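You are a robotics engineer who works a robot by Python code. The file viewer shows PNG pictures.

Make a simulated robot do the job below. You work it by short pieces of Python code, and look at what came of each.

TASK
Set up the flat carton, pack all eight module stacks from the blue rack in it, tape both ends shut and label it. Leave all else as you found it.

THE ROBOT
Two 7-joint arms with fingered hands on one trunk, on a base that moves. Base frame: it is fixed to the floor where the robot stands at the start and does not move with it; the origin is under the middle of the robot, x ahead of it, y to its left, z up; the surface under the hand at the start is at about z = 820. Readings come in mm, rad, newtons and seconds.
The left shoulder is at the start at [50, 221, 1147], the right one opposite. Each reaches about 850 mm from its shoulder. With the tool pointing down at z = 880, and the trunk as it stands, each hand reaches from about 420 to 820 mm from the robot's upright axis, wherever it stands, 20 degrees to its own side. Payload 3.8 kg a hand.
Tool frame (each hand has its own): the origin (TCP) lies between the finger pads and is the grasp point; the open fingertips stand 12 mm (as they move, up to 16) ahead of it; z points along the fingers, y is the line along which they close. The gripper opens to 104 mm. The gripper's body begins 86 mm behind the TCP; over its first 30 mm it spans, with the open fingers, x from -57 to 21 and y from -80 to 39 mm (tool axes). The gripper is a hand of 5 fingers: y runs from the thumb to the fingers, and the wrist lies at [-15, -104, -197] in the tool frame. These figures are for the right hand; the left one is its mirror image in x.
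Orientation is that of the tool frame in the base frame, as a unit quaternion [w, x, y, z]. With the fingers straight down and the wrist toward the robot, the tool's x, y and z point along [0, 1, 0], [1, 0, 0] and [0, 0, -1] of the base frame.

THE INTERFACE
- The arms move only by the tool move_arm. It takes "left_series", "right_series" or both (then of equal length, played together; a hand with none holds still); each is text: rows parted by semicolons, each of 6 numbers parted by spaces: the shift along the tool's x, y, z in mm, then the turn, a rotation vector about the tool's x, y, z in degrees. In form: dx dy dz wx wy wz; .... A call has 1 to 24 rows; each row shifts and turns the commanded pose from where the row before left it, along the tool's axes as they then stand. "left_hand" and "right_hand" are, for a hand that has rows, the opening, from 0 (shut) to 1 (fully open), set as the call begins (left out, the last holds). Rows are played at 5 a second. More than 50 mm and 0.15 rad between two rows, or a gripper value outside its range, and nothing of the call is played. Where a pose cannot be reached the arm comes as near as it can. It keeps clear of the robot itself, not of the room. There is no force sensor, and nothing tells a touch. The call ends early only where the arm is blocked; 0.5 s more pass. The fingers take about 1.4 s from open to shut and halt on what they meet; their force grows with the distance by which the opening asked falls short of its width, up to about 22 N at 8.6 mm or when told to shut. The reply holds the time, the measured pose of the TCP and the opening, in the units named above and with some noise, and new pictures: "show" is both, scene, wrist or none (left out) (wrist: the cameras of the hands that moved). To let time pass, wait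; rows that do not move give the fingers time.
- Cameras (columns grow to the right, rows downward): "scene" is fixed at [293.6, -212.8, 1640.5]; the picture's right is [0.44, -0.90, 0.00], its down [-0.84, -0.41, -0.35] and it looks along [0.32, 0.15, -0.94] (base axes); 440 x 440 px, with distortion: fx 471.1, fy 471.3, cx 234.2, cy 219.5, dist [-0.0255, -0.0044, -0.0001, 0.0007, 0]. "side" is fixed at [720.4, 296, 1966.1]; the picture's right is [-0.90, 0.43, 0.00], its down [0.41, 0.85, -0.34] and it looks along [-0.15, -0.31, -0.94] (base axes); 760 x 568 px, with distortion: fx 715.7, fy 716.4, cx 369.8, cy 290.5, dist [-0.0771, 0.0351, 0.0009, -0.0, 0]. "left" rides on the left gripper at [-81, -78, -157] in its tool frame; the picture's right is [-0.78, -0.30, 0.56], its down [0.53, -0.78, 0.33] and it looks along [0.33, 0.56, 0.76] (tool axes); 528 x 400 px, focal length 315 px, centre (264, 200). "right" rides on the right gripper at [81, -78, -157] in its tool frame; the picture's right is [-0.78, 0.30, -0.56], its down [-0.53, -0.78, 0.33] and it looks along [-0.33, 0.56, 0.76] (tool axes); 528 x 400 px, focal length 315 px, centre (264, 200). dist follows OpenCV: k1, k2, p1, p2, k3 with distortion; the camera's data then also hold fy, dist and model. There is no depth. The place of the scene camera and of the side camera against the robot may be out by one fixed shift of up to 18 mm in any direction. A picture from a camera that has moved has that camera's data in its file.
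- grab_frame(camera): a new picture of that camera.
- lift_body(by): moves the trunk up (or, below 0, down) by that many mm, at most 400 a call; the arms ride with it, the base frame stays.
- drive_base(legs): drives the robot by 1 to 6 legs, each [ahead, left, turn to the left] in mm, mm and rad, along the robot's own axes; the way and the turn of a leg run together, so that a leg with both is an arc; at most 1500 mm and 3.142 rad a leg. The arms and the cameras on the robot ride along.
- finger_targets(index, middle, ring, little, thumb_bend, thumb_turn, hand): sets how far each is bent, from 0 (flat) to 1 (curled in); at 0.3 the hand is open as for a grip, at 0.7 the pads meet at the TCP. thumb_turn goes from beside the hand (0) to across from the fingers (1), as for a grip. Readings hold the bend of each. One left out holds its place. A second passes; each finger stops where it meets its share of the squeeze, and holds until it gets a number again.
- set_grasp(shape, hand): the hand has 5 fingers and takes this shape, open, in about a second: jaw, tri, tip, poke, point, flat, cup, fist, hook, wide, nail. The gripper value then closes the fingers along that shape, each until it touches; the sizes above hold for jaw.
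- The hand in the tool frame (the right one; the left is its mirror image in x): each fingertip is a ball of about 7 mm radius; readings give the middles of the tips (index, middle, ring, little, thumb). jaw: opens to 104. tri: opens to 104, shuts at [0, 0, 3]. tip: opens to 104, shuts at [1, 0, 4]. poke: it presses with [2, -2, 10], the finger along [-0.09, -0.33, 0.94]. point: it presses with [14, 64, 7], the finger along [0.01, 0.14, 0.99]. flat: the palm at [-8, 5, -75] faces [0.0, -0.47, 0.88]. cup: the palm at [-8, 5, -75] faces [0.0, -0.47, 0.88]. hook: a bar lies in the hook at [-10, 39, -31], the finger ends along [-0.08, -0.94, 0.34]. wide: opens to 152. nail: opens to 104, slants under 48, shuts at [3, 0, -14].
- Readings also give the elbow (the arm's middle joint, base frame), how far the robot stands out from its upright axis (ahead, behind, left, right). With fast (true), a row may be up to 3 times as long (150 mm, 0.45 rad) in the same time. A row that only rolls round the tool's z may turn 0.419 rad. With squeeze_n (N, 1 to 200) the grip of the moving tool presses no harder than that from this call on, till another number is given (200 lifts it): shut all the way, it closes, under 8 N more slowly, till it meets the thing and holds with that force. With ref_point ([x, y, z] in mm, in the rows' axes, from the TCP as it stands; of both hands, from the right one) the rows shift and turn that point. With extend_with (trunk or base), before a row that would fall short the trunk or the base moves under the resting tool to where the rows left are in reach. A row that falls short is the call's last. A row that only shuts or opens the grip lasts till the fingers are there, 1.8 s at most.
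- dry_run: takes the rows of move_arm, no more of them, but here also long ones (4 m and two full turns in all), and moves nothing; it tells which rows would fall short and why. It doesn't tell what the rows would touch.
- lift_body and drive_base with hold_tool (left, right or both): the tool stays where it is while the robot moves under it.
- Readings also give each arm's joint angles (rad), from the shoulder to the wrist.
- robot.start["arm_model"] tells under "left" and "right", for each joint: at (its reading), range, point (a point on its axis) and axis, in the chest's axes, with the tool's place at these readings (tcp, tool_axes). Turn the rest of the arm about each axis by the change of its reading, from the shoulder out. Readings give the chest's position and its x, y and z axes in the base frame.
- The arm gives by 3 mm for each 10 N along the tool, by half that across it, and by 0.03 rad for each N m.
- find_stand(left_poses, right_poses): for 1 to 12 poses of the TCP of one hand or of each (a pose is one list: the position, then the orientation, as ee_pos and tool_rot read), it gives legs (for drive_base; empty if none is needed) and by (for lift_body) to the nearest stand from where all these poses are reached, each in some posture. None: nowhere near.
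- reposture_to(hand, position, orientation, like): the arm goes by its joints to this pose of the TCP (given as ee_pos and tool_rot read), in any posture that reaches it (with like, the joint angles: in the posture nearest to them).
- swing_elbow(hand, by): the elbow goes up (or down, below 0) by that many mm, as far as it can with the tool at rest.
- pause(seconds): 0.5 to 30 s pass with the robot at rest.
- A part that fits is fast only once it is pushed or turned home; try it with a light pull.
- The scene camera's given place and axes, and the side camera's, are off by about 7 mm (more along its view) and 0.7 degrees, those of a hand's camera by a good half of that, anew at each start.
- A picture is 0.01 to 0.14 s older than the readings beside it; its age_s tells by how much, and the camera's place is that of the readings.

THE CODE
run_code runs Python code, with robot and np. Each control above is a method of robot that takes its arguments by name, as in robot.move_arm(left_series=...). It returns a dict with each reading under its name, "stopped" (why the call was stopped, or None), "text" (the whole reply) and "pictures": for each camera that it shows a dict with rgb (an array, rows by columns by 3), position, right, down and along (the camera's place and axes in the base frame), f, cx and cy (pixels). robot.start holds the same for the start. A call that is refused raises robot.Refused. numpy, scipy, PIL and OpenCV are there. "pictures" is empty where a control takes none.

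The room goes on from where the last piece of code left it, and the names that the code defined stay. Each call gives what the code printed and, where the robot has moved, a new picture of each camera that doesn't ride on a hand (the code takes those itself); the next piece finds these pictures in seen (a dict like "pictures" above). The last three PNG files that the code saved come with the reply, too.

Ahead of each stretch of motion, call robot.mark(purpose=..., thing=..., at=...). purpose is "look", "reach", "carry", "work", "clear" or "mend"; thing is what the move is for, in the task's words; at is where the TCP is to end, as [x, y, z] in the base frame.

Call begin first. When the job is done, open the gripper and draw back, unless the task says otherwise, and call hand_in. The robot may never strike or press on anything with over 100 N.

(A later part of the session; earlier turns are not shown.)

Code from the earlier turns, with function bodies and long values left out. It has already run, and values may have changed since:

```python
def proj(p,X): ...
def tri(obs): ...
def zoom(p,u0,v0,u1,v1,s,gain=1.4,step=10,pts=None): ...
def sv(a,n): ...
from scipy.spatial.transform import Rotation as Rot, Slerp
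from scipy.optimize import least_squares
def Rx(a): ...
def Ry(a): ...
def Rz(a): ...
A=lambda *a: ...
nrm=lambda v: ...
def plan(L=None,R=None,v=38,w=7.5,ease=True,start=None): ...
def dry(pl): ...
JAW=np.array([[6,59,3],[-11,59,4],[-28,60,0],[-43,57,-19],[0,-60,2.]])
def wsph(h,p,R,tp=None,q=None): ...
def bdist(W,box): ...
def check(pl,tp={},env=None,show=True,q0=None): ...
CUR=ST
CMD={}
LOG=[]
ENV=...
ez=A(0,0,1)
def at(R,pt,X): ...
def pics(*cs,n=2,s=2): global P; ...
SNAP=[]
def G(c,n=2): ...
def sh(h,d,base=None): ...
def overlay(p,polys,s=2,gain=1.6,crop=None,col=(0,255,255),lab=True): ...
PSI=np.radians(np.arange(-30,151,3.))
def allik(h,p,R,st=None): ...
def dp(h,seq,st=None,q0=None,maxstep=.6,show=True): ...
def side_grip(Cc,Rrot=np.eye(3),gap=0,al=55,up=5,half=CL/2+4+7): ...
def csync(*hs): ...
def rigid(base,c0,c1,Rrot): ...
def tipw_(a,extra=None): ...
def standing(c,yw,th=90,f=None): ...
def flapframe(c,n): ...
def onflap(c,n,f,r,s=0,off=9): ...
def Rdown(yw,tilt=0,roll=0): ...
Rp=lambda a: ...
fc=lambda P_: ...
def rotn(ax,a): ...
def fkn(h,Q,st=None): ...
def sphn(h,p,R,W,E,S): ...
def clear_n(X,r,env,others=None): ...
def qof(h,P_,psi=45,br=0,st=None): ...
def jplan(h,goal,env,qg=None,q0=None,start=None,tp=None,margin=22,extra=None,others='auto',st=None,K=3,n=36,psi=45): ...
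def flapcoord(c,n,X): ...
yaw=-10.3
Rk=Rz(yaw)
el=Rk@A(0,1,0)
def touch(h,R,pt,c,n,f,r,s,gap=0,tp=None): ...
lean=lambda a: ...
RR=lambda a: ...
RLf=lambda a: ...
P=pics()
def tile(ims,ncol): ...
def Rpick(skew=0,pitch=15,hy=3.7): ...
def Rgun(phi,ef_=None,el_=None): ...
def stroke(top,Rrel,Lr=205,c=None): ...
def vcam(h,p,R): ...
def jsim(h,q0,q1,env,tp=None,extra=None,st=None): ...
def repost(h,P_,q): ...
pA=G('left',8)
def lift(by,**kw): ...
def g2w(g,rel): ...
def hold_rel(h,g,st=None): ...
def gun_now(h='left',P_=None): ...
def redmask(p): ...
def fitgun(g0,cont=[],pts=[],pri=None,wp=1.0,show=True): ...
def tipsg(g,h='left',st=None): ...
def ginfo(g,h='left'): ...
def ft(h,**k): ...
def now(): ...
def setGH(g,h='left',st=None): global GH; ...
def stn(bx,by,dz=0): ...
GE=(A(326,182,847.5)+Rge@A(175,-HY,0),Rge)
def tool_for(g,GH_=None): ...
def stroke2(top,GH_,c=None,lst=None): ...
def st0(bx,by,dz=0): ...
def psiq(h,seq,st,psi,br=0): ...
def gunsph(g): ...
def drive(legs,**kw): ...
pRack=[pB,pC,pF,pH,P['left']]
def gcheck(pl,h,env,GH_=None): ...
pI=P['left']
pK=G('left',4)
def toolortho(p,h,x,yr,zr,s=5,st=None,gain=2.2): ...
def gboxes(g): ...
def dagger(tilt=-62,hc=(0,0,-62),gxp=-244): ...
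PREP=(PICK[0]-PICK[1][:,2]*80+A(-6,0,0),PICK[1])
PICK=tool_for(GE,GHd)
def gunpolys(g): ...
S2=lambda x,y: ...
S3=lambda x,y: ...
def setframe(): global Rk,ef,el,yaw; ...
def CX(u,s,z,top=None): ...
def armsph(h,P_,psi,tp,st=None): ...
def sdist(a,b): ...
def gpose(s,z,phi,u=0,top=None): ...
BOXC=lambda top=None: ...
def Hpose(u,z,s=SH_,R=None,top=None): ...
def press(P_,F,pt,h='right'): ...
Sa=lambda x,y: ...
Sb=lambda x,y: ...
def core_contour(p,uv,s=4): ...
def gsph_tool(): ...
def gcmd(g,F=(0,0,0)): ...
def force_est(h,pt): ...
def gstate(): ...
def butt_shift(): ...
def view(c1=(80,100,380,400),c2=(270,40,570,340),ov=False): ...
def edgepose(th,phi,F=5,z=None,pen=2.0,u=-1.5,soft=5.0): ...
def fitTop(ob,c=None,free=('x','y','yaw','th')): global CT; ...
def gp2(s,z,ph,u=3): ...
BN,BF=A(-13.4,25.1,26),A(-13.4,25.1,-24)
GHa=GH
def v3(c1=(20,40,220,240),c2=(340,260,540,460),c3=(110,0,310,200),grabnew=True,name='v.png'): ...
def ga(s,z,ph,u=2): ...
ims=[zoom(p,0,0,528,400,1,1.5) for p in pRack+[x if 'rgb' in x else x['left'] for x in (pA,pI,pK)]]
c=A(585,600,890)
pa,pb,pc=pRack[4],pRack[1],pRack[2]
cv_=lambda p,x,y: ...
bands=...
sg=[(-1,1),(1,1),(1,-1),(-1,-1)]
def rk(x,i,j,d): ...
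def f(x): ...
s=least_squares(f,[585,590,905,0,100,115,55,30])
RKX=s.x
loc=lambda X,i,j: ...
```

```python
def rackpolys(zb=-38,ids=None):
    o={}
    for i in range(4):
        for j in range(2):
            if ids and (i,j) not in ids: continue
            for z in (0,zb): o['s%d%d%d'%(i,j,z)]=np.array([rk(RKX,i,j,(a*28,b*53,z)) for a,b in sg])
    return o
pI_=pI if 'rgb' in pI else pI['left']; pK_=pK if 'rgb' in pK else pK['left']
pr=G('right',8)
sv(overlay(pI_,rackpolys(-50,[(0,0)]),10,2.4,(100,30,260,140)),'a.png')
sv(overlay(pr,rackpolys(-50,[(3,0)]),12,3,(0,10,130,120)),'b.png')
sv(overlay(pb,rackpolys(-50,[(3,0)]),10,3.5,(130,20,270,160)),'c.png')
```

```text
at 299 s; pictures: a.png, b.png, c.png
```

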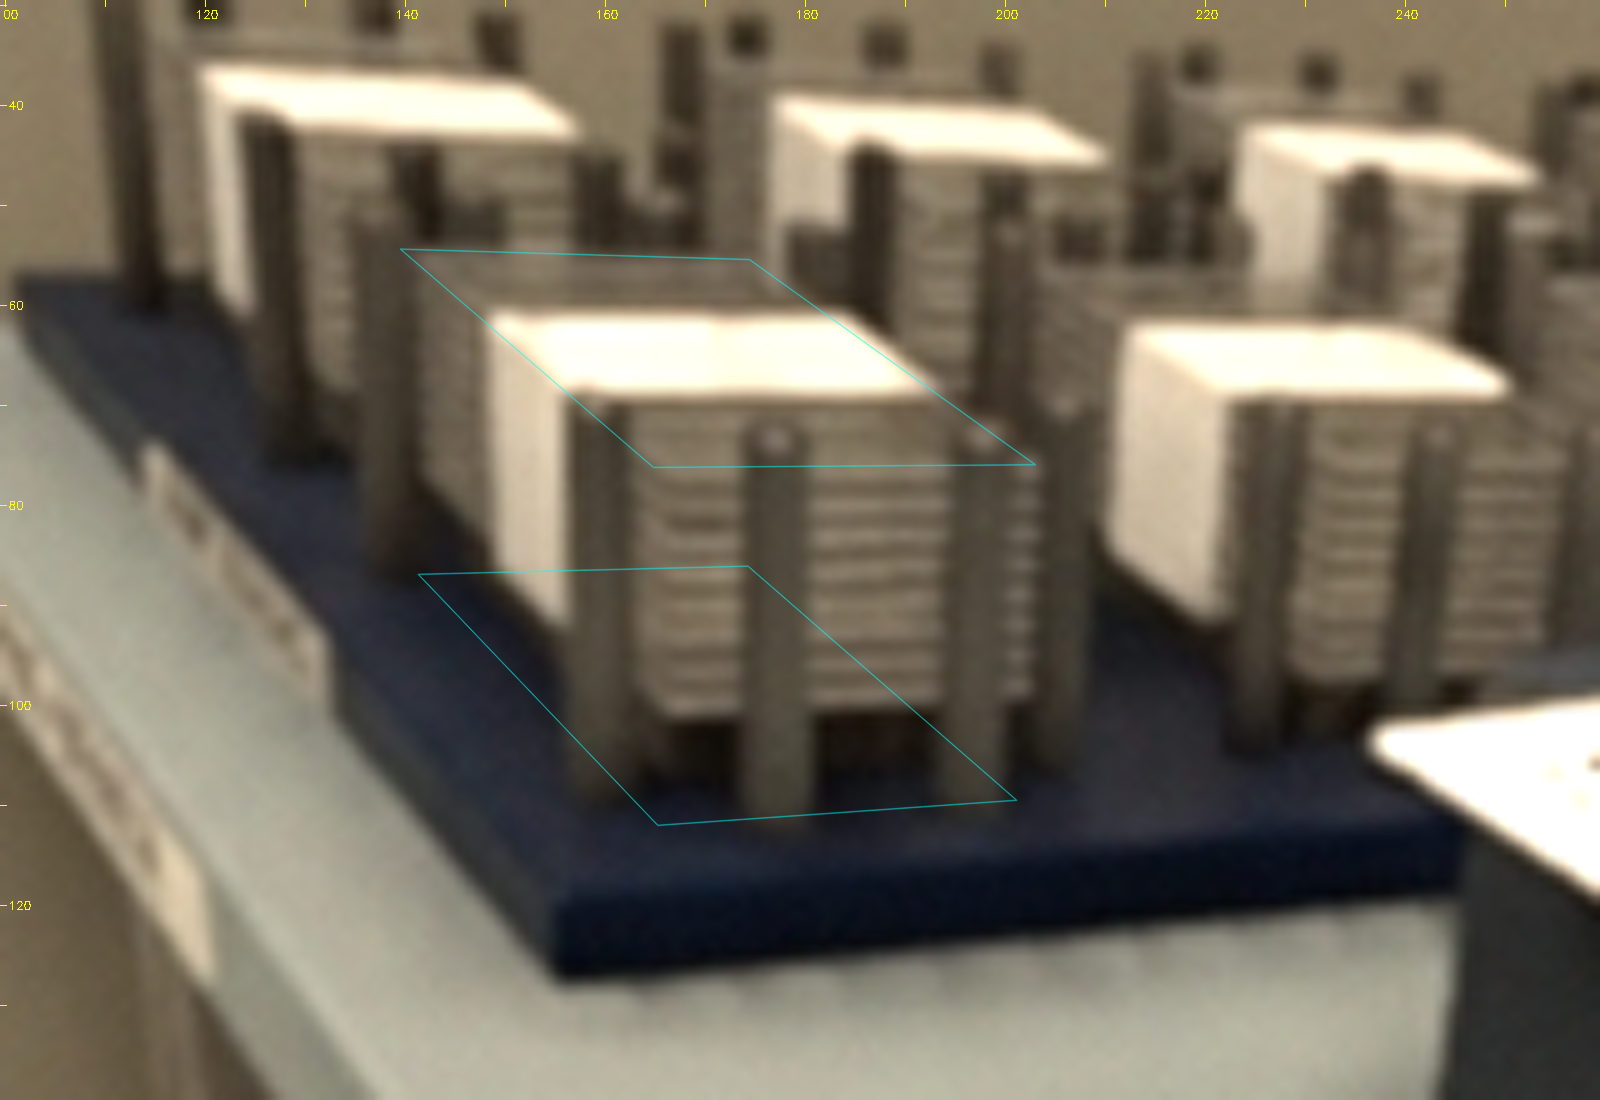

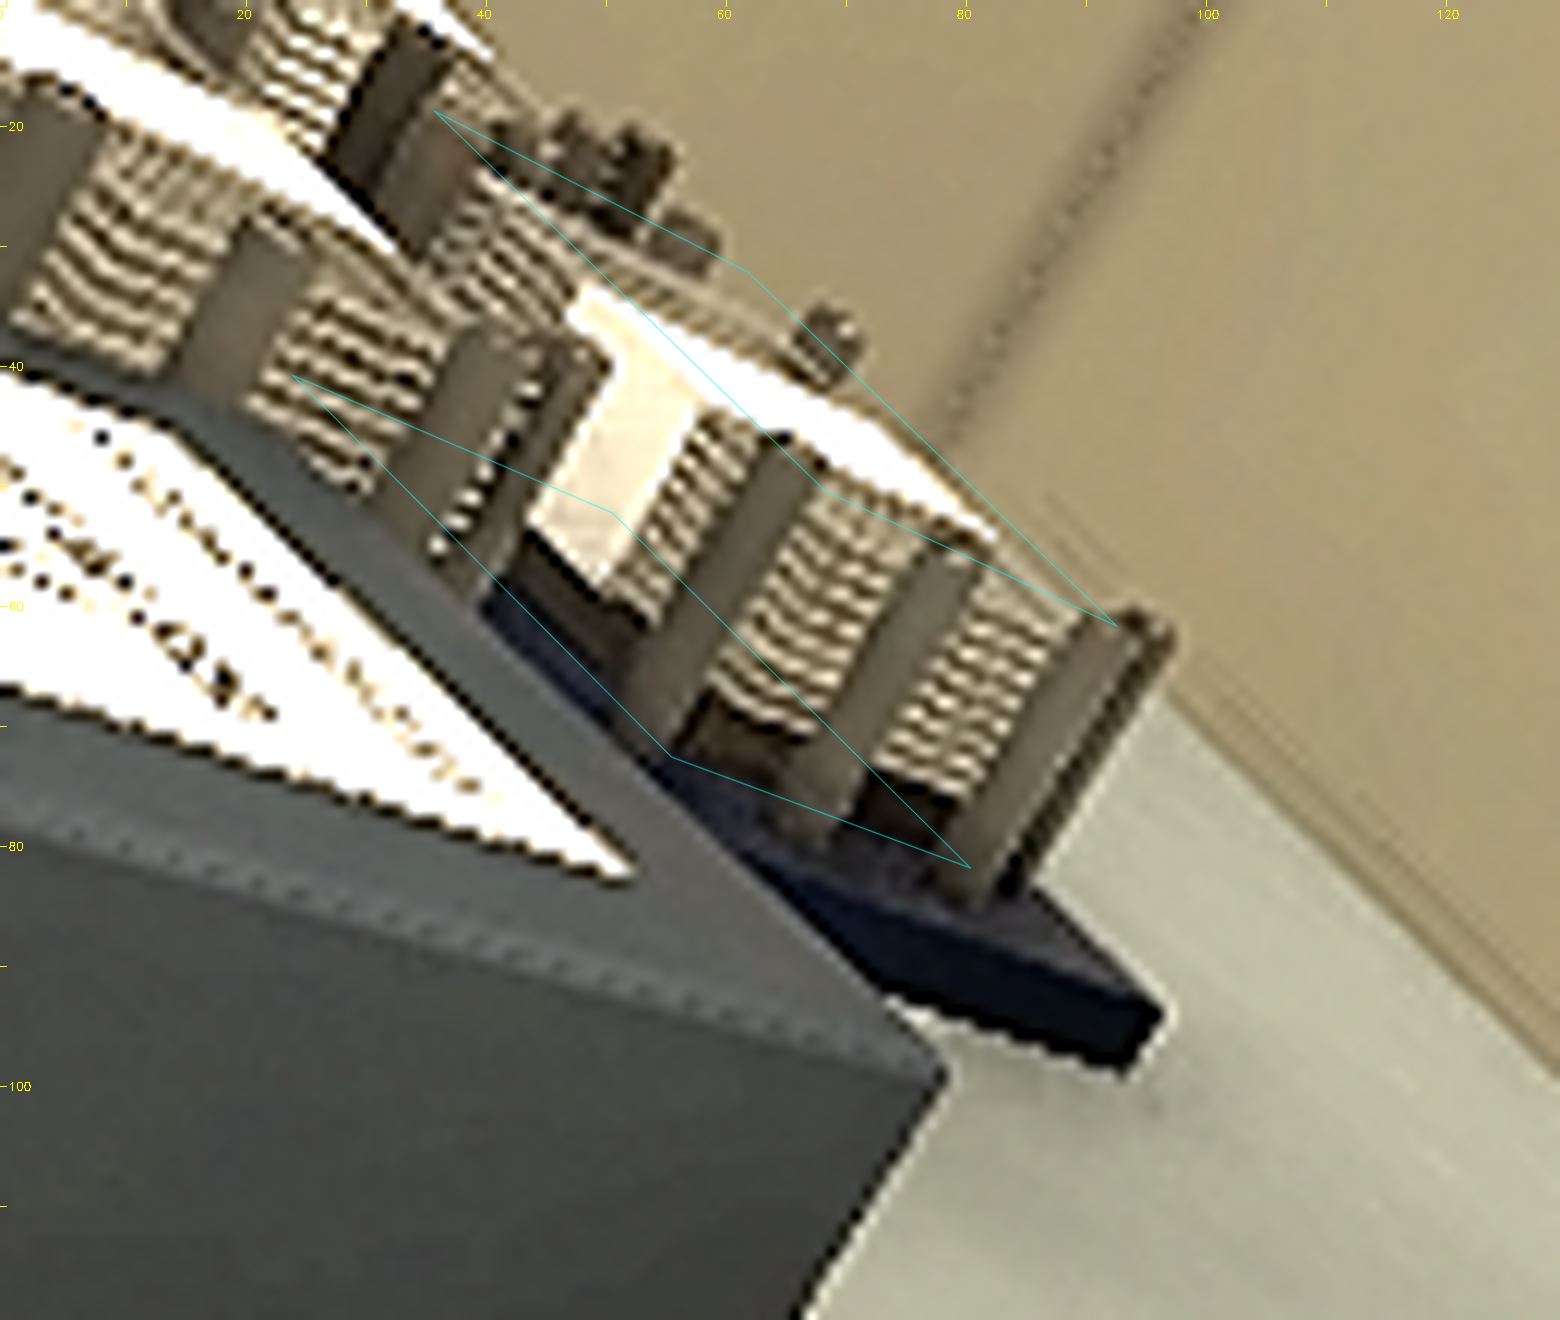

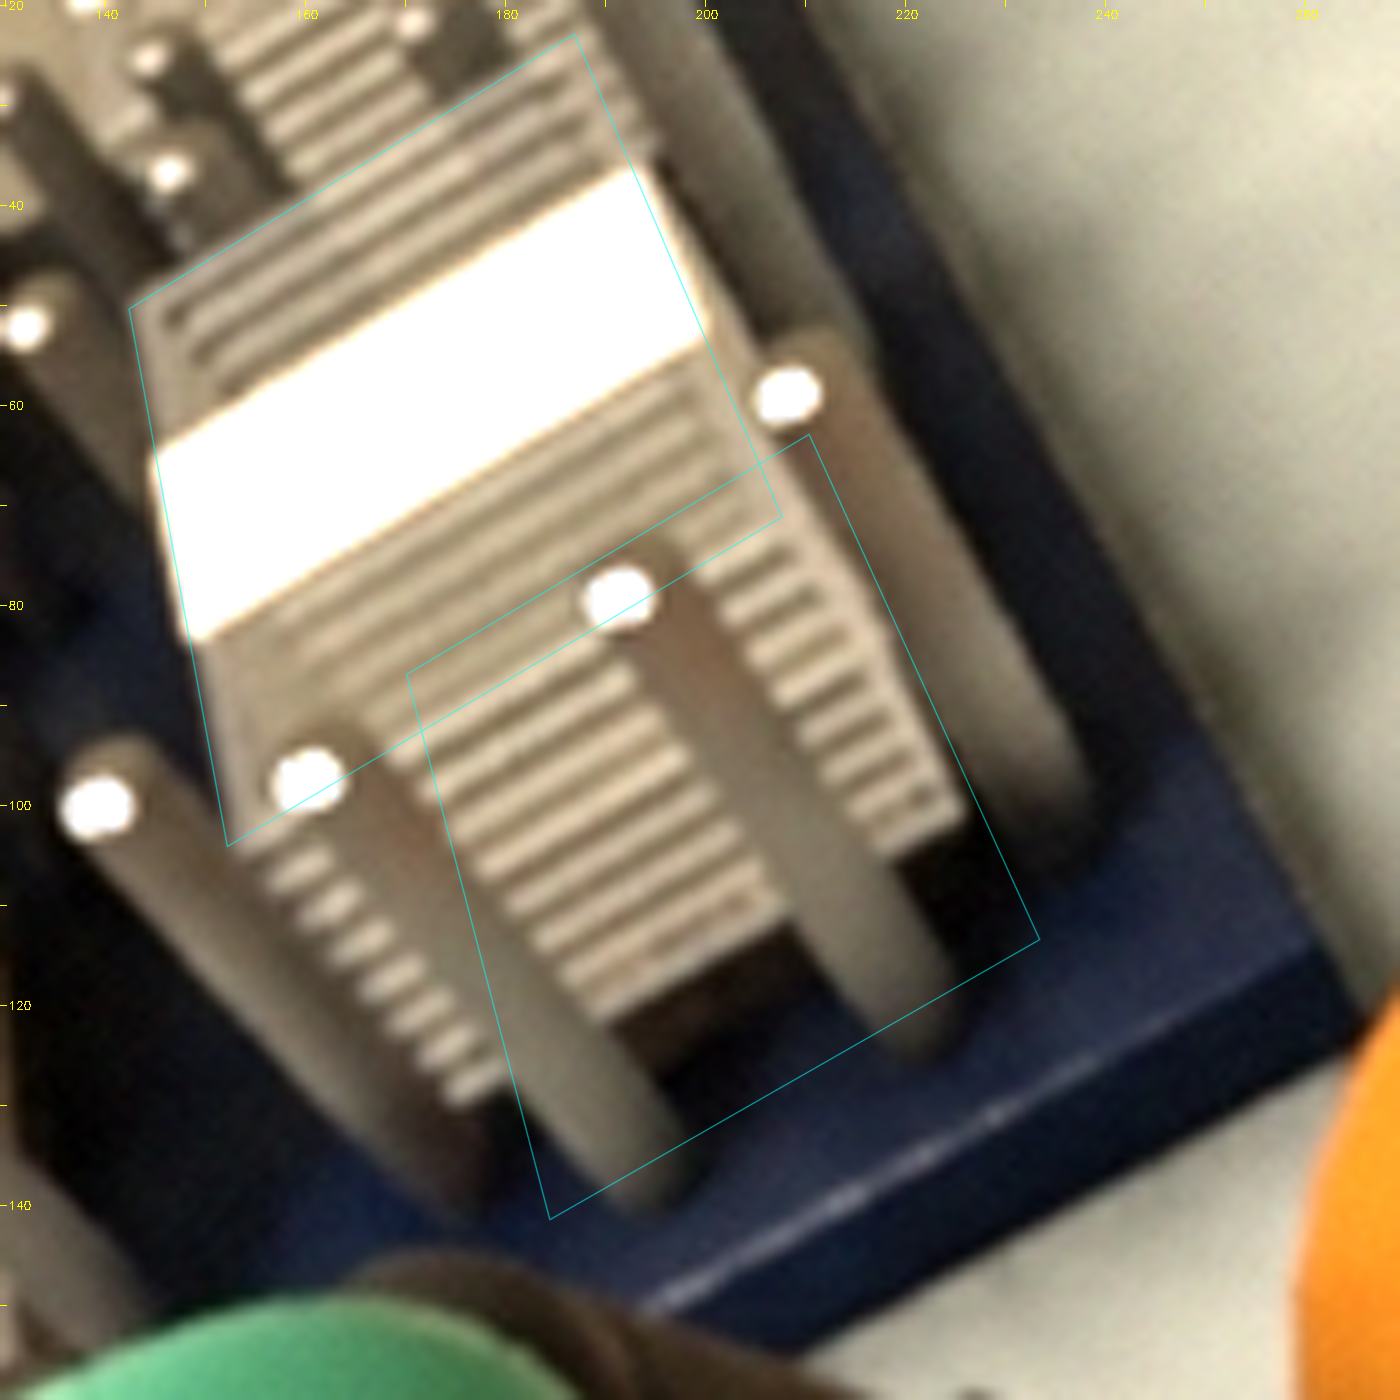

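```python
print({k:(v[0].round(),v[2].round()) for k,v in ENV.items()})
last=None
for l in LOG:
    if 'robot x, y, heading' in l:
        k=(np.round(np.array(l['robot x, y, heading'][:2])/10).tolist(),round(l['chest position'][2]/10))
        if k!=last: print(round(l['time_s']),l['robot x, y, heading'],l['chest position'],l['stands out'],np.round(l['left_ee_pos']),np.round(l['left_joint angles'],2))
        last=k
```

```text
{'table': (array([661., 107., 800.]), array([340., 700.,  20.])), 'disp': (array([500., 344., 860.]), array([72., 58., 38.])), 'board': (array([ 791., -140.,  967.]), array([162., 214.,   3.])), 'gun': (array([860., 360., 848.]), array([90., 60., 28.])), 'rack': (array([588., 584., 873.]), array([212., 116.,  52.]))}
1 [1.8, 0.3, -0.001] [12.2, 0.4, 1152.1] [619.0, 316.0, 417.0, 546.0] [503. 219. 950.] [ 0.58  0.46 -0.17  2.15  0.42 -1.82  0.39]
22 [1.9, 0.3, -0.001] [10.2, 0.7, 1156.1] [616.0, 316.0, 441.0, 350.0] [533. 226. 824.] [ 0.65  0.55 -0.32  1.62  0.99 -1.56 -0.93]
24 [1.8, 0.3, -0.001] [9.9, 0.3, 1154.7] [615.0, 316.0, 441.0, 429.0] [532. 225. 823.] [ 0.64  0.55 -0.31  1.62  0.99 -1.56 -0.92]
27 [1.8, 0.3, -0.001] [-15.5, 0.0, 1251.5] [616.0, 316.0, 447.0, 439.0] [532. 224. 922.] [ 0.68  0.58 -0.44  1.49  1.06 -1.49 -0.93]
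51 [1.8, 0.3, -0.001] [-18.5, -0.5, 1255.9] [610.0, 316.0, 343.0, 451.0] [567.  29. 963.] [ 0.96  0.22 -0.64  1.16  0.94 -1.71  2.02]
57 [1.8, 0.3, -0.001] [-15.7, 0.7, 1253.6] [581.0, 316.0, 392.0, 489.0] [ 551.   35. 1006.] [ 0.86  0.39 -0.67  1.57  0.91 -1.62  2.15]
119 [1.8, 0.3, -0.001] [-17.2, -0.4, 1255.6] [613.0, 316.0, 359.0, 514.0] [ 559.  -21. 1027.] [ 1.8   0.29 -2.    1.11 -0.64  0.93  1.82]
128 [1.8, 0.3, -0.001] [-14.3, 0.5, 1253.6] [626.0, 316.0, 451.0, 571.0] [ 588.  109. 1116.] [ 1.81  0.67 -1.84  1.14 -0.46  1.1   1.52]
133 [1.8, 0.3, -0.001] [-17.1, -0.1, 1255.1] [705.0, 316.0, 472.0, 571.0] [ 661.  310. 1109.] [ 1.69  0.77 -1.63  1.44  0.75 -1.45  1.84]
142 [1.7, 0.3, -0.001] [50.0, 0.7, 1043.1] [704.0, 316.0, 480.0, 569.0] [659. 309. 913.] [ 1.27  0.72 -0.69  1.76  0.26 -1.83  1.49]
178 [-164.0, -103.1, -0.004] [-108.5, -101.6, 1044.0] [750.0, 366.0, 451.0, 569.0] [567. 225. 965.] [ 1.77  0.64 -1.16  1.31  0.49 -1.79  1.99]
183 [-163.9, -103.1, -0.004] [-151.1, -101.6, 1153.7] [750.0, 366.0, 423.0, 563.0] [566. 225. 964.] [ 1.5   0.55 -1.27  1.09  0.45 -1.55  2.1 ]
263 [-164.0, -103.1, -0.004] [-154.6, -102.8, 1155.1] [706.0, 366.0, 364.0, 414.0] [ 500. -333. 1176.] [ 1.78  0.02 -1.52  1.22  0.28 -0.76  2.56]
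270 [-164.0, -103.1, -0.004] [-152.4, -102.9, 1149.2] [706.0, 366.0, 364.0, 415.0] [ 500. -319. 1269.] [ 1.91  0.04 -1.43  1.19  0.45 -0.74  2.53]
273 [-163.9, -103.1, -0.004] [-156.1, -101.7, 1155.1] [706.0, 366.0, 364.0, 415.0] [ 504. -263. 1247.] [ 1.83  0.22 -1.42  1.37  0.45 -0.73  2.55]
277 [-164.0, -103.1, -0.004] [-153.5, -102.4, 1152.3] [699.0, 366.0, 364.0, 425.0] [ 507. -264. 1247.] [ 1.83  0.22 -1.41  1.37  0.45 -0.73  2.55]
292 [-163.9, -102.9, -0.004] [-154.0, -100.0, 1155.1] [761.0, 366.0, 514.0, 426.0] [ 568.  216. 1213.] [ 1.93  0.97 -2.04  1.25  1.48  0.58  2.75]
296 [-163.9, -103.2, -0.004] [-156.1, -101.0, 1154.5] [746.0, 366.0, 513.0, 428.0] [ 547.   85. 1222.] [ 2.08  0.93 -2.03  1.45  1.48  0.26  2.18]
at 299 s; pictures: none, as the robot has not moved
```

```python
import warnings; warnings.simplefilter('ignore')
ENV['rack']=(A(592,627,858),Rz(-3.38),A(212,152,38))
def best(h,P_,st,br=None,lo=10,hi=110):
    Q,M,El=allik(h,*P_,st); k=(PSI>=np.radians(lo))&(PSI<=np.radians(hi)); M=M[k]; 
    return M.max() if br is None else M[:,br].max()
def packposes(xc,yc,yw,t_near=-8,t_far=15):
    o=[]
    for i in range(4):
        for j in range(2): o.append((rk(RKX,i,j,(0,0,-14)),Rdown(-3.4,t_near if i<2 else t_far)))
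    for u,t in ((-30,t_near),(42,t_far)):
        for s_ in (-50,65): o.append((A(xc,yc,850)+Rz(yw)@A(u,s_,0),Rdown(yw,t)))
    for u,t in ((-30,t_near),(42,t_far)): o.append((A(xc,yc,1040)+Rz(yw)@A(u,-50,0),Rdown(yw,t)))
    return o
for xc,yc,yw in [(490,-40,-8),(450,-30,-8),(450,-30,-20),(600,120,-8),(480,120,-8)]:
    PP=packposes(xc,yc,yw); res_=[]
    for bx in (0,50,100):
        for by in (100,150,200,250,300):
            for dz in (-100,0):
                st=st0(bx,by,dz); m=[best('left',p,st,0) for p in PP]; res_.append((round(min(m),2),bx,by,dz,int(np.argmin(m))))
    res_.sort(reverse=True); print(xc,yc,yw,res_[:3],[r for r in res_ if r[1]==0][:2],[r for r in res_ if r[1]==50][:2])
```

```text
490 -40 -8 [(np.float64(0.12), 100, 100, 0, 7), (np.float64(0.1), 100, 150, 0, 12), (np.float64(0.04), 50, 150, -100, 12)] [(np.float64(-0.3), 0, 200, -100, 7), (np.float64(-0.4), 0, 200, 0, 7)] [(np.float64(0.04), 50, 150, -100, 12), (np.float64(-0.07), 50, 150, 0, 7)]
450 -30 -8 [(np.float64(0.11), 100, 150, 0, 12), (np.float64(0.1), 100, 100, 0, 12), (np.float64(0.07), 50, 150, -100, 12)] [(np.float64(-0.3), 0, 250, 0, 12), (np.float64(-0.3), 0, 200, -100, 7)] [(np.float64(0.07), 50, 150, -100, 12), (np.float64(-0.04), 50, 200, 0, 12)]
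450 -30 -20 [(np.float64(0.18), 100, 150, 0, 0), (np.float64(0.14), 50, 150, -100, 7), (np.float64(0.12), 100, 100, 0, 7)] [(np.float64(-0.16), 0, 250, 0, 12), (np.float64(-0.29), 0, 250, -100, 12)] [(np.float64(0.14), 50, 150, -100, 7), (np.float64(0.05), 50, 200, 0, 12)]
600 120 -8 [(np.float64(0.27), 100, 100, -100, 7), (np.float64(0.2), 50, 200, 0, 0), (np.float64(0.19), 50, 200, -100, 0)] [(np.float64(0.06), 0, 250, 0, 7), (np.float64(0.05), 0, 250, -100, 12)] [(np.float64(0.2), 50, 200, 0, 0), (np.float64(0.19), 50, 200, -100, 0)]
480 120 -8 [(np.float64(0.2), 50, 200, 0, 0), (np.float64(0.2), 0, 250, -100, 12), (np.float64(0.15), 100, 150, 0, 12)] [(np.float64(0.2), 0, 250, -100, 12), (np.float64(0.14), 0, 300, 0, 12)] [(np.float64(0.2), 50, 200, 0, 0), (np.float64(0.12), 50, 250, 0, 0)]
at 299 s; pictures: none, as the robot has not moved
```

```python
def _cs(t):
    l=min((l for l in LOG if 'chest position' in l),key=lambda l:abs(l['time_s']-t)); C=np.array(l['chest axes']); return l['chest position'][0]-l['robot x, y, heading'][0],l['chest position'][2],np.degrees(np.arctan2(-C[0,2],C[0,0]))
TR=np.array([_cs(142),_cs(1),_cs(51)]); print(TR)
def stance(bx,by,hd=0,dz=0):
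    f=lambda k:np.polyval(np.polyfit([-109,0,102],TR[:,k],2),dz)
    R=Rz(hd); return {'chest position':list(A(bx,by,0)+R@A(f(0),0,f(1))),'chest axes':(R@Ry(f(2))).T.tolist()}
for xc,yc,yw in [(490,-40,-8),(490,-40,-20),(600,120,-8)]:
    PP=packposes(xc,yc,yw,-8,18); res_=[]
    for bx in (0,40):
        for by in (100,150,200,250,300):
          for hd in (0,-15,-30):
            for dz in (-100,0):
                st=stance(bx,by,hd,dz); m=[best('left',p,st,0) for p in PP]; res_.append((round(float(min(m)),2),bx,by,hd,dz,int(np.argmin(m))))
    res_.sort(reverse=True); print(xc,yc,yw,res_[:4],[r for r in res_ if r[1]==0][:3])
```

```text
[[  48.3  1043.1    16.33]
 [  10.4  1152.1     8.11]
 [ -20.3  1255.9     2.58]]
490 -40 -8 [(0.24, 40, 150, -15, 0, 12), (0.24, 0, 200, -15, 0, 0), (0.19, 0, 200, -30, 0, 0), (0.17, 40, 150, -30, 0, 13)] [(0.24, 0, 200, -15, 0, 0), (0.19, 0, 200, -30, 0, 0), (0.16, 0, 150, -30, 0, 7)]
490 -40 -20 [(0.25, 40, 150, -15, 0, 0), (0.24, 40, 150, -30, 0, 1), (0.24, 0, 200, -15, 0, 0), (0.19, 0, 200, -30, 0, 0)] [(0.24, 0, 200, -15, 0, 0), (0.19, 0, 200, -30, 0, 0), (0.16, 0, 150, -30, 0, 7)]
600 120 -8 [(0.28, 0, 150, -15, -100, 0), (0.27, 40, 100, -15, -100, 12), (0.25, 40, 150, -15, 0, 0), (0.25, 0, 200, 0, -100, 0)] [(0.28, 0, 150, -15, -100, 0), (0.25, 0, 200, 0, -100, 0), (0.24, 0, 200, -15, 0, 0)]
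at 299 s; pictures: none, as the robot has not moved
```

```python
def Raxis(a,deg): return Rot.from_rotvec(nrm(a)*np.radians(deg)).as_matrix()
def Rflip(beta,Rk_=None,tl=0):
    # right hand, tool z along +el; y_tool = radial direction at angle beta (0 forward, -90 down)
    K=Rk if Rk_ is None else Rk_
    y=A(np.cos(np.radians(beta)),0,np.sin(np.radians(beta))); z=A(0,1,0); return K@np.array([np.cross(y,z),y,z]).T@Rx(tl)
def flipseq(c0,c1,b0=-188,n=19,y0=None,y1=None,tl=0):
    o=[];y0=yaw if y0 is None else y0; y1=y0 if y1 is None else y1
    for t in np.linspace(0,1,n):
        K=Rz(y0+(y1-y0)*t); c=c0*(1-t)+c1*t; a=np.radians(180*t)
        need=max(126*np.cos(a)+91*np.sin(a),-68*np.cos(a)+91*np.sin(a)); c[2]=820+need+18*np.sin(a)**.5 if 0<t<1 else 820+need
        o.append(at(Rflip(b0+180*t,K,tl),(-5,0,10),c-K@A(0,132,0)))
    return o
c0=CX(0,0,0)
for name,st in [('now',CUR)]+[((bx,by,hd,dz),stance(bx,by,hd,dz)) for bx,by,hd,dz in [(-164,-103,0,-100),(-80,-103,0,0),(0,-103,0,0),(0,-103,0,100),(0,-103,0,-100),(0,0,-15,0),(0,-103,-15,0),(-80,-180,0,0)]]:
    print(name); q,m=dp('right',flipseq(c0,c0),st); print(q[0].round(2),q[9].round(2),q[-1].round(2))
```

```text
now
right cost 413.2 minmargin -0.97 at 0 maxstep 0.38 psi [ 9. 15. 21. 27. 27. 27. 27. 21. 15.  9.]
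[ 1.35  0.13 -0.17  0.19  1.76 -2.17  3.11] [ 1.02  0.34 -0.38  0.99  1.44 -1.57  2.  ] [ 0.47  0.17 -0.05  1.36  1.52 -0.8   0.35]
(-164, -103, 0, -100)
right cost 214.7 minmargin -0.40 at 0 maxstep 0.39 psi [75. 75. 75. 69. 63. 60. 57. 57. 51. 42.]
[ 1.67  0.17 -1.36  0.19 -0.18  2.06  0.01] [ 1.48  0.75 -1.02  1.31 -1.09  1.32 -0.93] [ 0.67  0.66 -0.41  1.74 -1.55  0.47 -2.25]
(-80, -103, 0, 0)
right cost 2.1 minmargin 0.05 at 0 maxstep 0.41 psi [87. 81. 69. 63. 57. 51. 45. 39. 27. 15.]
[ 1.36  0.41 -1.53  0.52 -0.12  1.95 -0.21] [ 0.89  0.75 -0.7   1.51 -1.33  1.29 -0.96] [ 0.17  0.26 -0.06  1.73 -1.63  0.73 -2.68]
(0, -103, 0, 0)
right cost 0.8 minmargin 0.29 at 0 maxstep 0.22 psi [60. 60. 60. 60. 60. 63. 69. 75. 75. 78.]
[ 0.91  0.7  -0.88  1.23 -0.51  1.72  0.03] [ 0.7   0.99 -0.68  1.88 -1.27  1.13 -0.87] [ 0.44  1.14 -0.95  2.   -2.13 -0.24 -1.56]
(0, -103, 0, 100)
right cost 2.1 minmargin 0.07 at 0 maxstep 0.41 psi [78. 72. 66. 60. 54. 48. 42. 33. 21.  9.]
[ 1.01  0.4  -1.32  0.53  2.75 -1.94  2.78] [ 0.46  0.71 -0.57  1.57  1.68 -1.22  2.04] [-0.08  0.14  0.01  1.57  1.72 -0.79  0.02]
(0, -103, 0, -100)
right cost 2.6 minmargin 0.09 at 16 maxstep 0.18 psi [48. 48. 48. 48. 51. 54. 57. 63. 66. 66.]
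[ 0.93  0.76 -0.56  1.59 -0.53  1.62  0.36] [ 0.82  1.01 -0.4   2.08 -1.24  1.3  -0.61] [ 0.07  1.15 -0.24  2.34 -2.14  0.07 -1.49]
(0, 0, -15, 0)
right cost 104.6 minmargin -0.11 at 0 maxstep 0.34 psi [102. 102.  93.  81.  72.  66.  60.  51.  39.  21.]
[ 1.43  0.3  -1.79  0.5  -0.    2.12 -0.29] [ 1.11  0.81 -1.05  1.5  -1.07  1.31 -1.16] [ 0.2   0.35 -0.12  1.71 -1.44  0.91 -2.78]
(0, -103, -15, 0)
right cost 1.0 minmargin 0.19 at 0 maxstep 0.30 psi [ 96.  96.  96.  96.  96.  96.  96.  96. 102. 102.]
[ 1.4   0.3  -1.67  0.8  -0.09  1.81 -0.22] [ 1.55  0.74 -1.68  1.62 -0.79  0.9  -1.14] [ 1.36  0.83 -1.92  1.81 -1.79 -0.43 -1.64]
(-80, -180, 0, 0)
right cost 0.9 minmargin 0.16 at 0 maxstep 0.22 psi [63. 63. 63. 63. 63. 63. 63. 63. 63. 66.]
[ 1.22  0.29 -1.08  0.61 -0.51  1.82 -0.08] [ 1.03  0.68 -0.94  1.54 -1.33  1.12 -0.84] [ 0.65  0.77 -0.98  1.74 -2.22 -0.05 -1.54]
at 299 s; pictures: none, as the robot has not moved
```

```python
print(GE[0],GE[1].round(2)); print(PICK[0],PICK[1].round(2),PREP[0])
for l in LOG:
    if 'left_ee_pos' in l and 190<l['time_s']<240: print(round(l['time_s'],1),np.round(l['left_ee_pos']),np.round(l['left_joint angles'],2),l['left_bend'],l['left_width'])
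GHd0=dagger(hc=(0,-1,-61)); print(GHd0[0],GHd0[1].round(2)); print(GHa[0],GHa[1].round(2))
pics(); 
cs=core_contour(P['scene'],(65,103))
sv(tile([overlay(P['scene'],gunpolys(gun_now()),4,1.8,(0,20,200,220)),overlay(P['side'],gunpolys(gun_now()),4,1.8,(360,270,560,470)),overlay(P['right'],gunpolys(gun_now()),4,1.8,(110,0,310,200))],3),'v.png')
```

```text
[498.59 141.36 847.5 ] [[ 1.    0.07  0.  ]
 [-0.07  1.   -0.  ]
 [-0.    0.    1.  ]]
[260.88 239.87 815.98] [[ 1.   -0.03  0.06]
 [-0.07 -0.47  0.88]
 [ 0.   -0.88 -0.47]] [250.05 170.76 853.95]
191.6 [306. 191. 854.] [ 0.92  1.22 -1.57  2.28 -0.4  -1.64  2.87] [0.67, 0.72, 0.74, 0.77, 0.7, 0.99] 22.3
195.4 [305. 190. 854.] [ 0.92  1.22 -1.56  2.28 -0.39 -1.64  2.86] [0.4, 0.4, 0.4, 0.41, 0.41, 0.99] 77.4
206.5 [270. 155. 906.] [ 1.39  1.25 -1.41  2.37  0.72 -1.54  1.02] [0.3, 0.3, 0.3, 0.33, 0.33, 0.97] 98.9
209.8 [250. 170. 855.] [ 1.49  0.88 -1.64  1.99  1.13 -1.8  -0.52] [0.3, 0.3, 0.3, 0.33, 0.33, 0.97] 98.9
214.8 [260. 241. 814.] [ 1.44  1.01 -1.69  1.91  1.04 -1.64 -0.67] [0.3, 0.3, 0.3, 0.33, 0.33, 0.97] 98.9
216.2 [260. 240. 815.] [ 1.44  1.01 -1.69  1.91  1.04 -1.64 -0.67] [0.59, 0.67, 0.63, 0.63, 0.33, 0.97] 63.2
220.7 [260. 240. 815.] [ 1.44  1.01 -1.69  1.91  1.04 -1.64 -0.67] [0.77, 0.86, 0.83, 0.7, 0.0, 0.98] 55.8
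225.3 [260. 240. 815.] [ 1.44  1.01 -1.69  1.91  1.04 -1.64 -0.67] [0.81, 0.94, 0.9, 0.68, 0.0, 1.0] 49.1
225.9 [260. 240. 815.] [ 1.44  1.01 -1.69  1.91  1.04 -1.64 -0.67] [0.81, 0.94, 0.91, 0.67, 0.0, 1.0] 48.5
228.8 [260. 241. 815.] [ 1.44  1.01 -1.69  1.91  1.04 -1.64 -0.67] [0.81, 0.94, 0.91, 0.67, 0.0, 1.0] 48.5
230.1 [260. 240. 815.] [ 1.44  1.01 -1.69  1.91  1.04 -1.64 -0.67] [0.81, 0.94, 0.91, 0.67, 0.0, 1.0] 48.5
234.0 [260. 241. 814.] [ 1.44  1.01 -1.69  1.91  1.04 -1.64 -0.67] [0.9, 0.98, 0.96, 0.65, 0.0, 1.0] 55.0
236.7 [260. 241. 814.] [ 1.45  1.01 -1.69  1.91  1.04 -1.64 -0.67] [0.9, 0.98, 0.96, 0.65, 0.0, 1.0] 55.0
237.8 [260. 241. 815.] [ 1.45  1.01 -1.69  1.91  1.04 -1.64 -0.67] [0.9, 0.98, 0.96, 0.65, 0.0, 1.0] 55.0
239.1 [260. 241. 815.] [ 1.45  1.01 -1.69  1.91  1.04 -1.64 -0.67] [0.9, 0.98, 0.96, 0.65, 0.0, 1.0] 55.0
239.6 [260. 241. 815.] [ 1.45  1.01 -1.69  1.91  1.04 -1.64 -0.67] [0.9, 0.98, 0.96, 0.65, 0.0, 1.0] 55.0
[244.    10.52 -86.93] [[ 1.    0.    0.  ]
 [ 0.   -0.47 -0.88]
 [-0.    0.88 -0.47]]
[ 244.14    9.57 -100.25] [[ 1.    0.05 -0.01]
 [ 0.02 -0.49 -0.87]
 [-0.04  0.87 -0.49]]
at 299 s; pictures: none, as the robot has not moved
```

View /workdir/runs/start0/v.png

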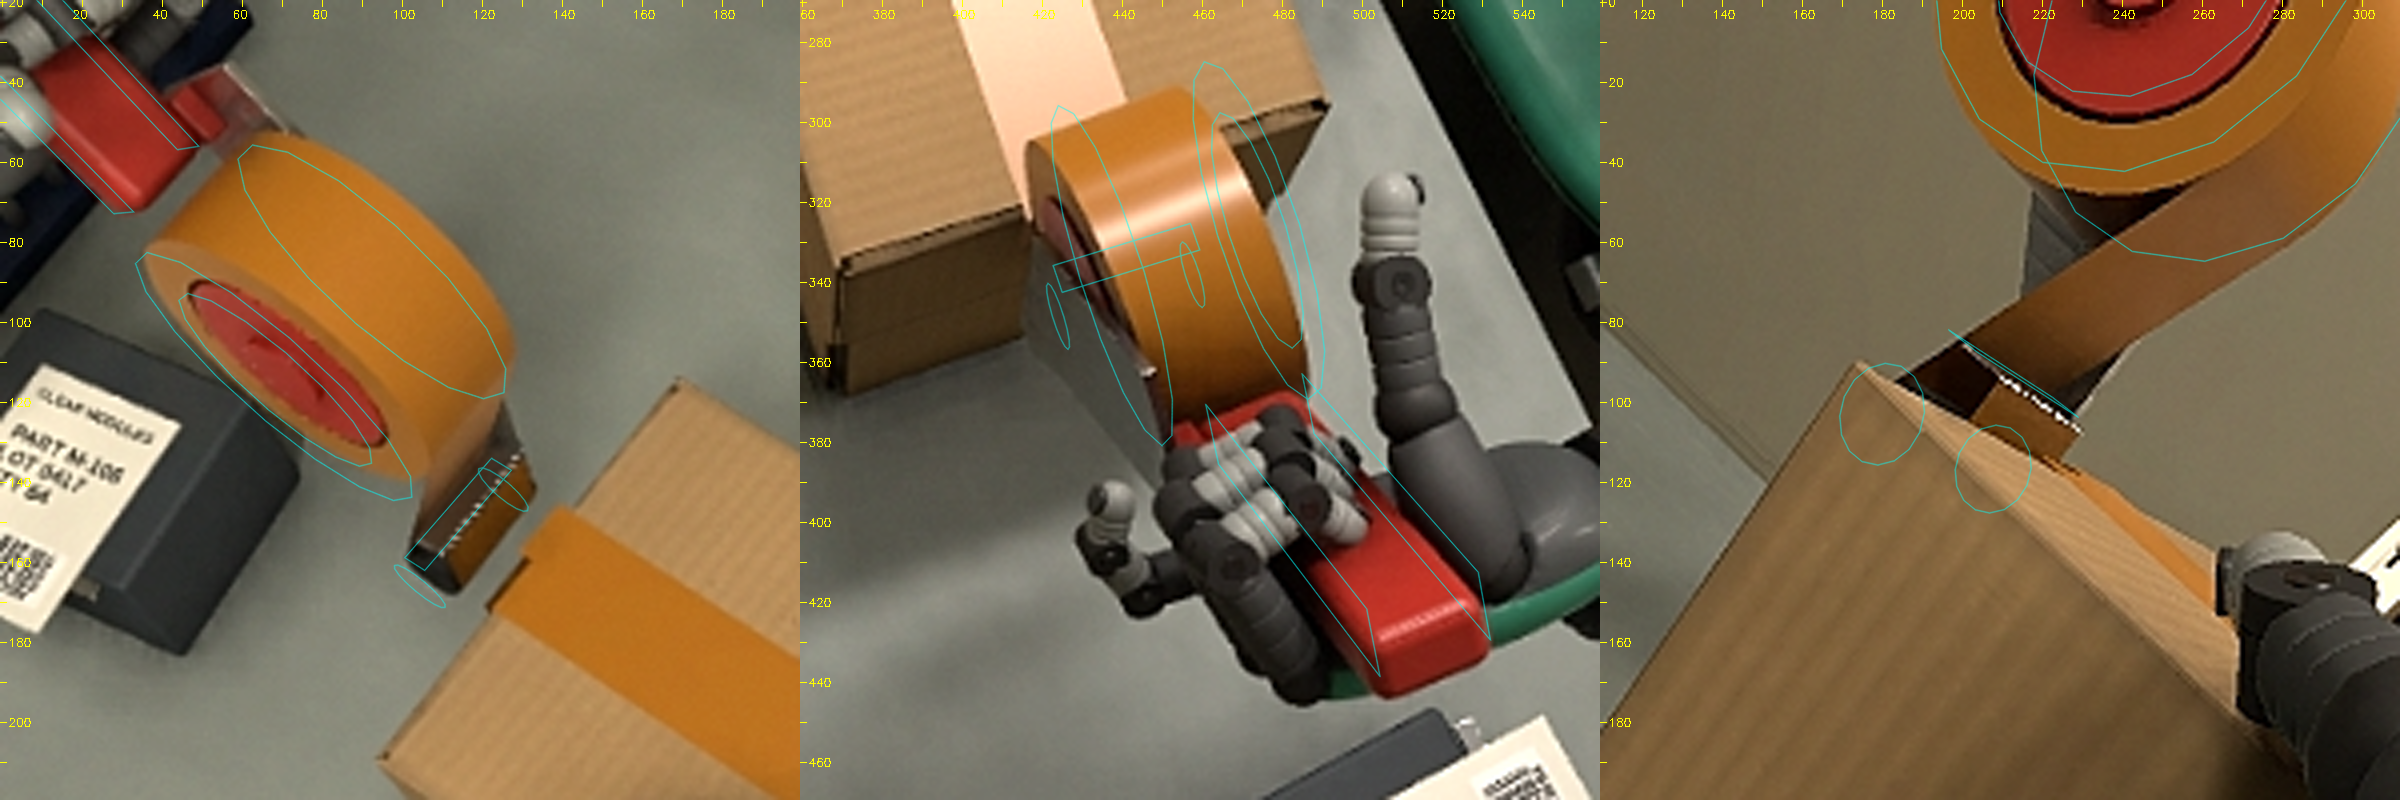

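```python
g1=fitgun(gun_now(),[(P['scene'],cs)],[(P['scene'],BN,110,158),(P['scene'],BF,129.5,132.5),(P['right'],BN,200.5,85.5),(P['right'],BF,230,107.5),(P['right'],A(-106.7,58.3,24),243.5,-8)][:4],wp=1.)
setGH(g1); ginfo(g1)
env={k:v for k,v in ENV.items() if k!='gun'}; env['carton']=BOXC()
env['table']=(A(655,125,800),Rz(-3.9),A(333,690,20))
ENV['table']=env['table']
GEa=(GE[0]+A(0,3,50),GE[1]); TA=tool_for(GEa)
Q,M,El=allik('left',*TA); qg=Q[np.argmin(np.abs(Q[:,0]-A(1.44,1.01,-1.69,1.91,1.04,-1.64,-.67)).sum(1)),0]
wl=jplan('left',TA,env,qg=qg,extra=gsph_tool(),margin=30)
DRV=A(164,0,0)
FS=flipseq(c0,c0); F0_=FS[0]
RA=(F0_[0]-el*45+ez*40-DRV,F0_[1])
Q,M,El=allik('right',*RA); qgr=Q[np.abs(PSI-np.radians(65)).argmin(),1]
up=sh('right',(-6,-4,38))
wr=jplan('right',RA,env,qg=qgr,start=up,tp=JAW,margin=25,others=None)
for w in wl: print(w[0].round(),end=' ')
print(); 
for w in wr: print(w[0].round(),end=' ')
pl=plan(L=[(CMD['left'][0]*.85+wl[0][0]*.15+el*8,CMD['left'][1])][:0]+wl,R=None,v=38,w=7.5); print(len(pl['left']))
plr=plan(R=[up]+wr,v=34,w=7.5); print(len(plr['right']))
```

```text
gun fit cost 9.82 roller [523.6 112.1 990.3] turn (gun axes) [-1.9  1.3  1.1]
handle front [ 78.   0. -70.] butt [-51.  -3. -68.] gx [ 1.    0.03 -0.02] gy [ 0.03 -0.46  0.89] gz [ 0.02 -0.89 -0.46]
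tips in gun frame [[-252.0, 43.0, -2.0], [-236.0, 46.0, 2.0], [-223.0, 45.0, 7.0], [-205.0, 46.0, -50.0], [-218.0, 112.0, 41.0]]
jplan left len 529 mm 234 deg clear short by 2 min 17 qg [ 1.55  1.08 -1.69  1.98  1.11 -1.7  -0.68]
jplan right len 225 mm 129 deg clear short by 0 min -16 qg [ 1.    0.85 -0.97  1.3  -0.37  1.75  0.03]
[ 523.  155. 1200.] [ 475.  143. 1146.] [ 422.  144. 1087.] [ 368.  152. 1029.] [322. 168. 973.] [289. 199. 920.] [258. 252. 864.] 
[ 369.  -71. 1011.] [ 351.  -93. 1014.] [ 333. -118. 1009.] [ 317. -146. 1002.] [ 307. -176.  995.] [ 300. -206.  988.] [ 297. -238.  981.] 32
19
at 299 s; pictures: none, as the robot has not moved
```

```python
def merge(*pls,delay={}):
    o={}
    for p_ in pls: o.update(p_)
    o={h:[CMD[h]]*delay.get(h,0)+list(s) for h,s in o.items()}
    N=max(len(s) for s in o.values()); return {h:s+[s[-1]]*(N-len(s)) for h,s in o.items()}
def part(pl,a,b=None): return {h:s[a:b] for h,s in pl.items()}
pl=merge(plan(L=wl,v=40,w=8.2),plan(R=[up]+wr,v=30,w=7))
o=check(pl,tp={'right':JAW},env=env); gcheck(pl,'left',env); print(dry(pl))
print(np.array(o['left'])[::4].round(2)); print(np.array(o['right'])[::4].round(2))
for k in range(0,12): 
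    W,N=wsph('right',*pl['right'][k],JAW); d=bdist(W,BOXC()); print(k,round(d.min()),N[d.argmin()],end='; ')
print([round(sdist(gunsph(gun_now(P_=pl['left'][k])),wsph('right',*pl['right'][k],JAW)[0])[0]) for k in range(0,len(pl['left']),3)])
```

```text
left 30 rows, ik err 260.4 q [ 2.25  0.83 -2.53  1.97 -1.71  1.3   2.59] {'table': (33, 'tip', 29)}
right 30 rows, ik err 0.1 q [ 0.96  0.83 -0.9   1.3  -0.4   1.76  0.06] {'carton': (-15, 'tip', 0)}
hand-hand 186 at row 5
gun clearance {'disp': (26, 28), 'carton': (23, 0)}
left hand would fall short: row 4, 5, 6, 7, 8, 9, 10, 11 (row 4: joint 3 at its end (1 is at the shoulder); short by 16.0 mm and 0.122 rad; another posture of the arm reaches the last pose; with extend_with the robot looks for a place from which the rows are in reach)
[[ 2.07  0.99 -2.09  1.32  1.32  0.43  2.66]
 [ 2.22  1.16 -2.13  1.63  1.18  0.06  2.26]
 [ 2.93  1.13 -2.53  1.89  0.09  0.09  2.96]
 [ 2.93  1.05 -2.53  1.9  -0.62  0.33  2.96]
 [ 2.75  1.05 -2.53  1.82 -1.01  0.72  2.96]
 [ 2.6   1.   -2.53  1.87 -1.19  0.95  2.96]
 [ 2.47  0.9  -2.51  1.91 -1.37  1.11  2.78]
 [ 2.28  0.83 -2.52  1.97 -1.66  1.28  2.61]]
[[ 1.37  0.62 -1.46  2.02  0.09 -0.94  1.31]
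 [ 1.4   0.88 -1.47  2.13  0.02 -0.5   1.18]
 [ 1.08  1.04 -1.18  2.08 -0.32  0.12  1.1 ]
 [ 0.78  1.02 -0.86  1.89 -0.31  0.75  0.7 ]
 [ 0.79  0.94 -0.8   1.6  -0.34  1.31  0.36]
 [ 0.96  0.83 -0.9   1.3  -0.4   1.76  0.06]
 [ 0.96  0.83 -0.9   1.3  -0.4   1.76  0.06]
 [ 0.96  0.83 -0.9   1.3  -0.4   1.76  0.06]]
0 -15 tip; 1 9 tip; 2 18 tip; 3 24 tip; 4 28 tip; 5 33 tip; 6 34 ttip; 7 33 ttip; 8 31 ttip; 9 30 ttip; 10 28 ttip; 11 28 ttip; [135, 146, 206, 279, 278, 290, 315, 329, 340, 377]
at 299 s; pictures: scene, side
```

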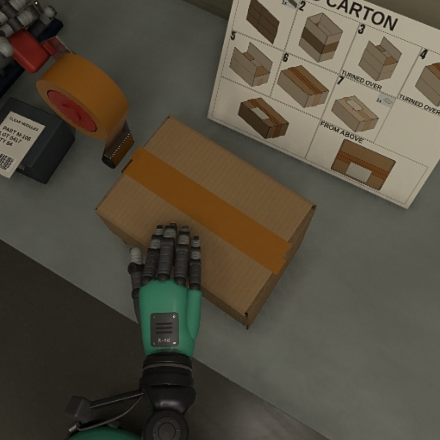

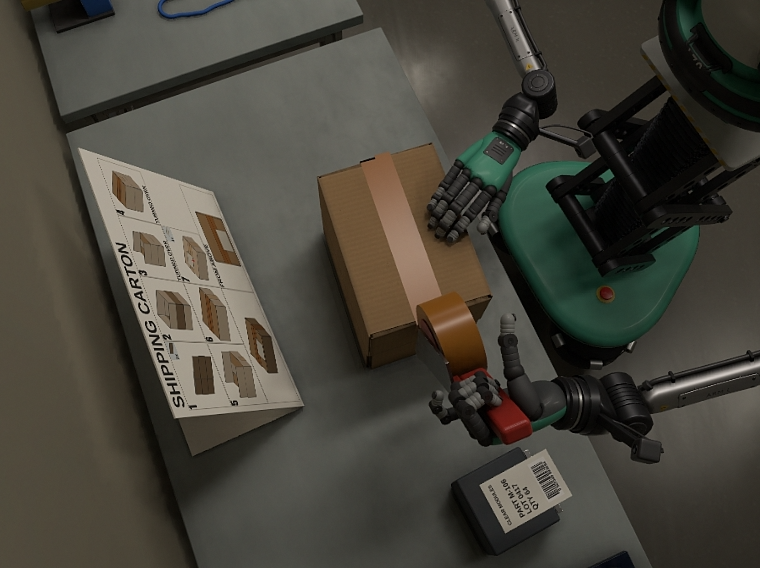

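```python
def jpath(h,Qs,goal=None,n=30,st=None,start=None):
    from scipy.interpolate import CubicSpline,PchipInterpolator
    Qs=np.array(Qs); d=np.concatenate([[0],np.cumsum(np.linalg.norm(np.diff(Qs,axis=0),axis=1))]); t=np.linspace(0,1,n+1)
    Q=PchipInterpolator(d/d[-1],Qs,axis=0)(t); p,R,W,E=fkn(h,Q,st); start=start or CMD[h]; goal=goal or (p[-1],R[-1])
    e0=start[0]-p[0]; e1=goal[0]-p[-1]; r0=Rot.from_matrix(start[1]@R[0].T).as_rotvec(); r1=Rot.from_matrix(goal[1]@R[-1].T).as_rotvec()
    return [(p[k]+e0*(1-t[k])+e1*t[k],Rot.from_rotvec(r0*(1-t[k])+r1*t[k]).as_matrix()@R[k]) for k in range(1,n+1)]
q0=np.array(CUR['left_joint angles'])
for qm in ([1.95,1.1,-1.9,1.55,1.25,-.45,2.45],[1.9,1.15,-1.85,1.6,1.2,-.5,2.2],[1.9,1.15,-1.85,1.6,1.4,-.5,2.0]):
    wl=jpath('left',[q0,qm,qg],TA,n=15); pll=plan(L=wl,v=40,w=8.2); print(len(pll['left']),[w[0].round().tolist() for w in wl[::2]]); gcheck(pll,'left',env); print(dry(pll))
```

```text
34 [[577.0, 192.0, 1185.0], [556.0, 193.0, 1085.0], [512.0, 173.0, 1005.0], [448.0, 166.0, 940.0], [374.0, 179.0, 897.0], [306.0, 205.0, 878.0], [265.0, 235.0, 875.0], [258.0, 252.0, 864.0]]
gun clearance {'table': (20, 7), 'disp': (10, 31), 'carton': (17, 2)}
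every row is in reach
33 [[573.0, 192.0, 1187.0], [552.0, 198.0, 1091.0], [507.0, 186.0, 1005.0], [444.0, 181.0, 934.0], [371.0, 193.0, 888.0], [305.0, 218.0, 869.0], [265.0, 242.0, 868.0], [258.0, 252.0, 864.0]]
gun clearance {'table': (17, 7), 'disp': (8, 30), 'carton': (22, 0)}
every row is in reach
32 [[574.0, 196.0, 1194.0], [554.0, 193.0, 1102.0], [504.0, 170.0, 1014.0], [434.0, 153.0, 939.0], [357.0, 164.0, 889.0], [293.0, 194.0, 866.0], [259.0, 229.0, 863.0], [258.0, 252.0, 864.0]]
gun clearance {'table': (16, 7), 'disp': (6, 28), 'carton': (23, 0)}
every row is in reach
at 299 s; pictures: scene, side
```

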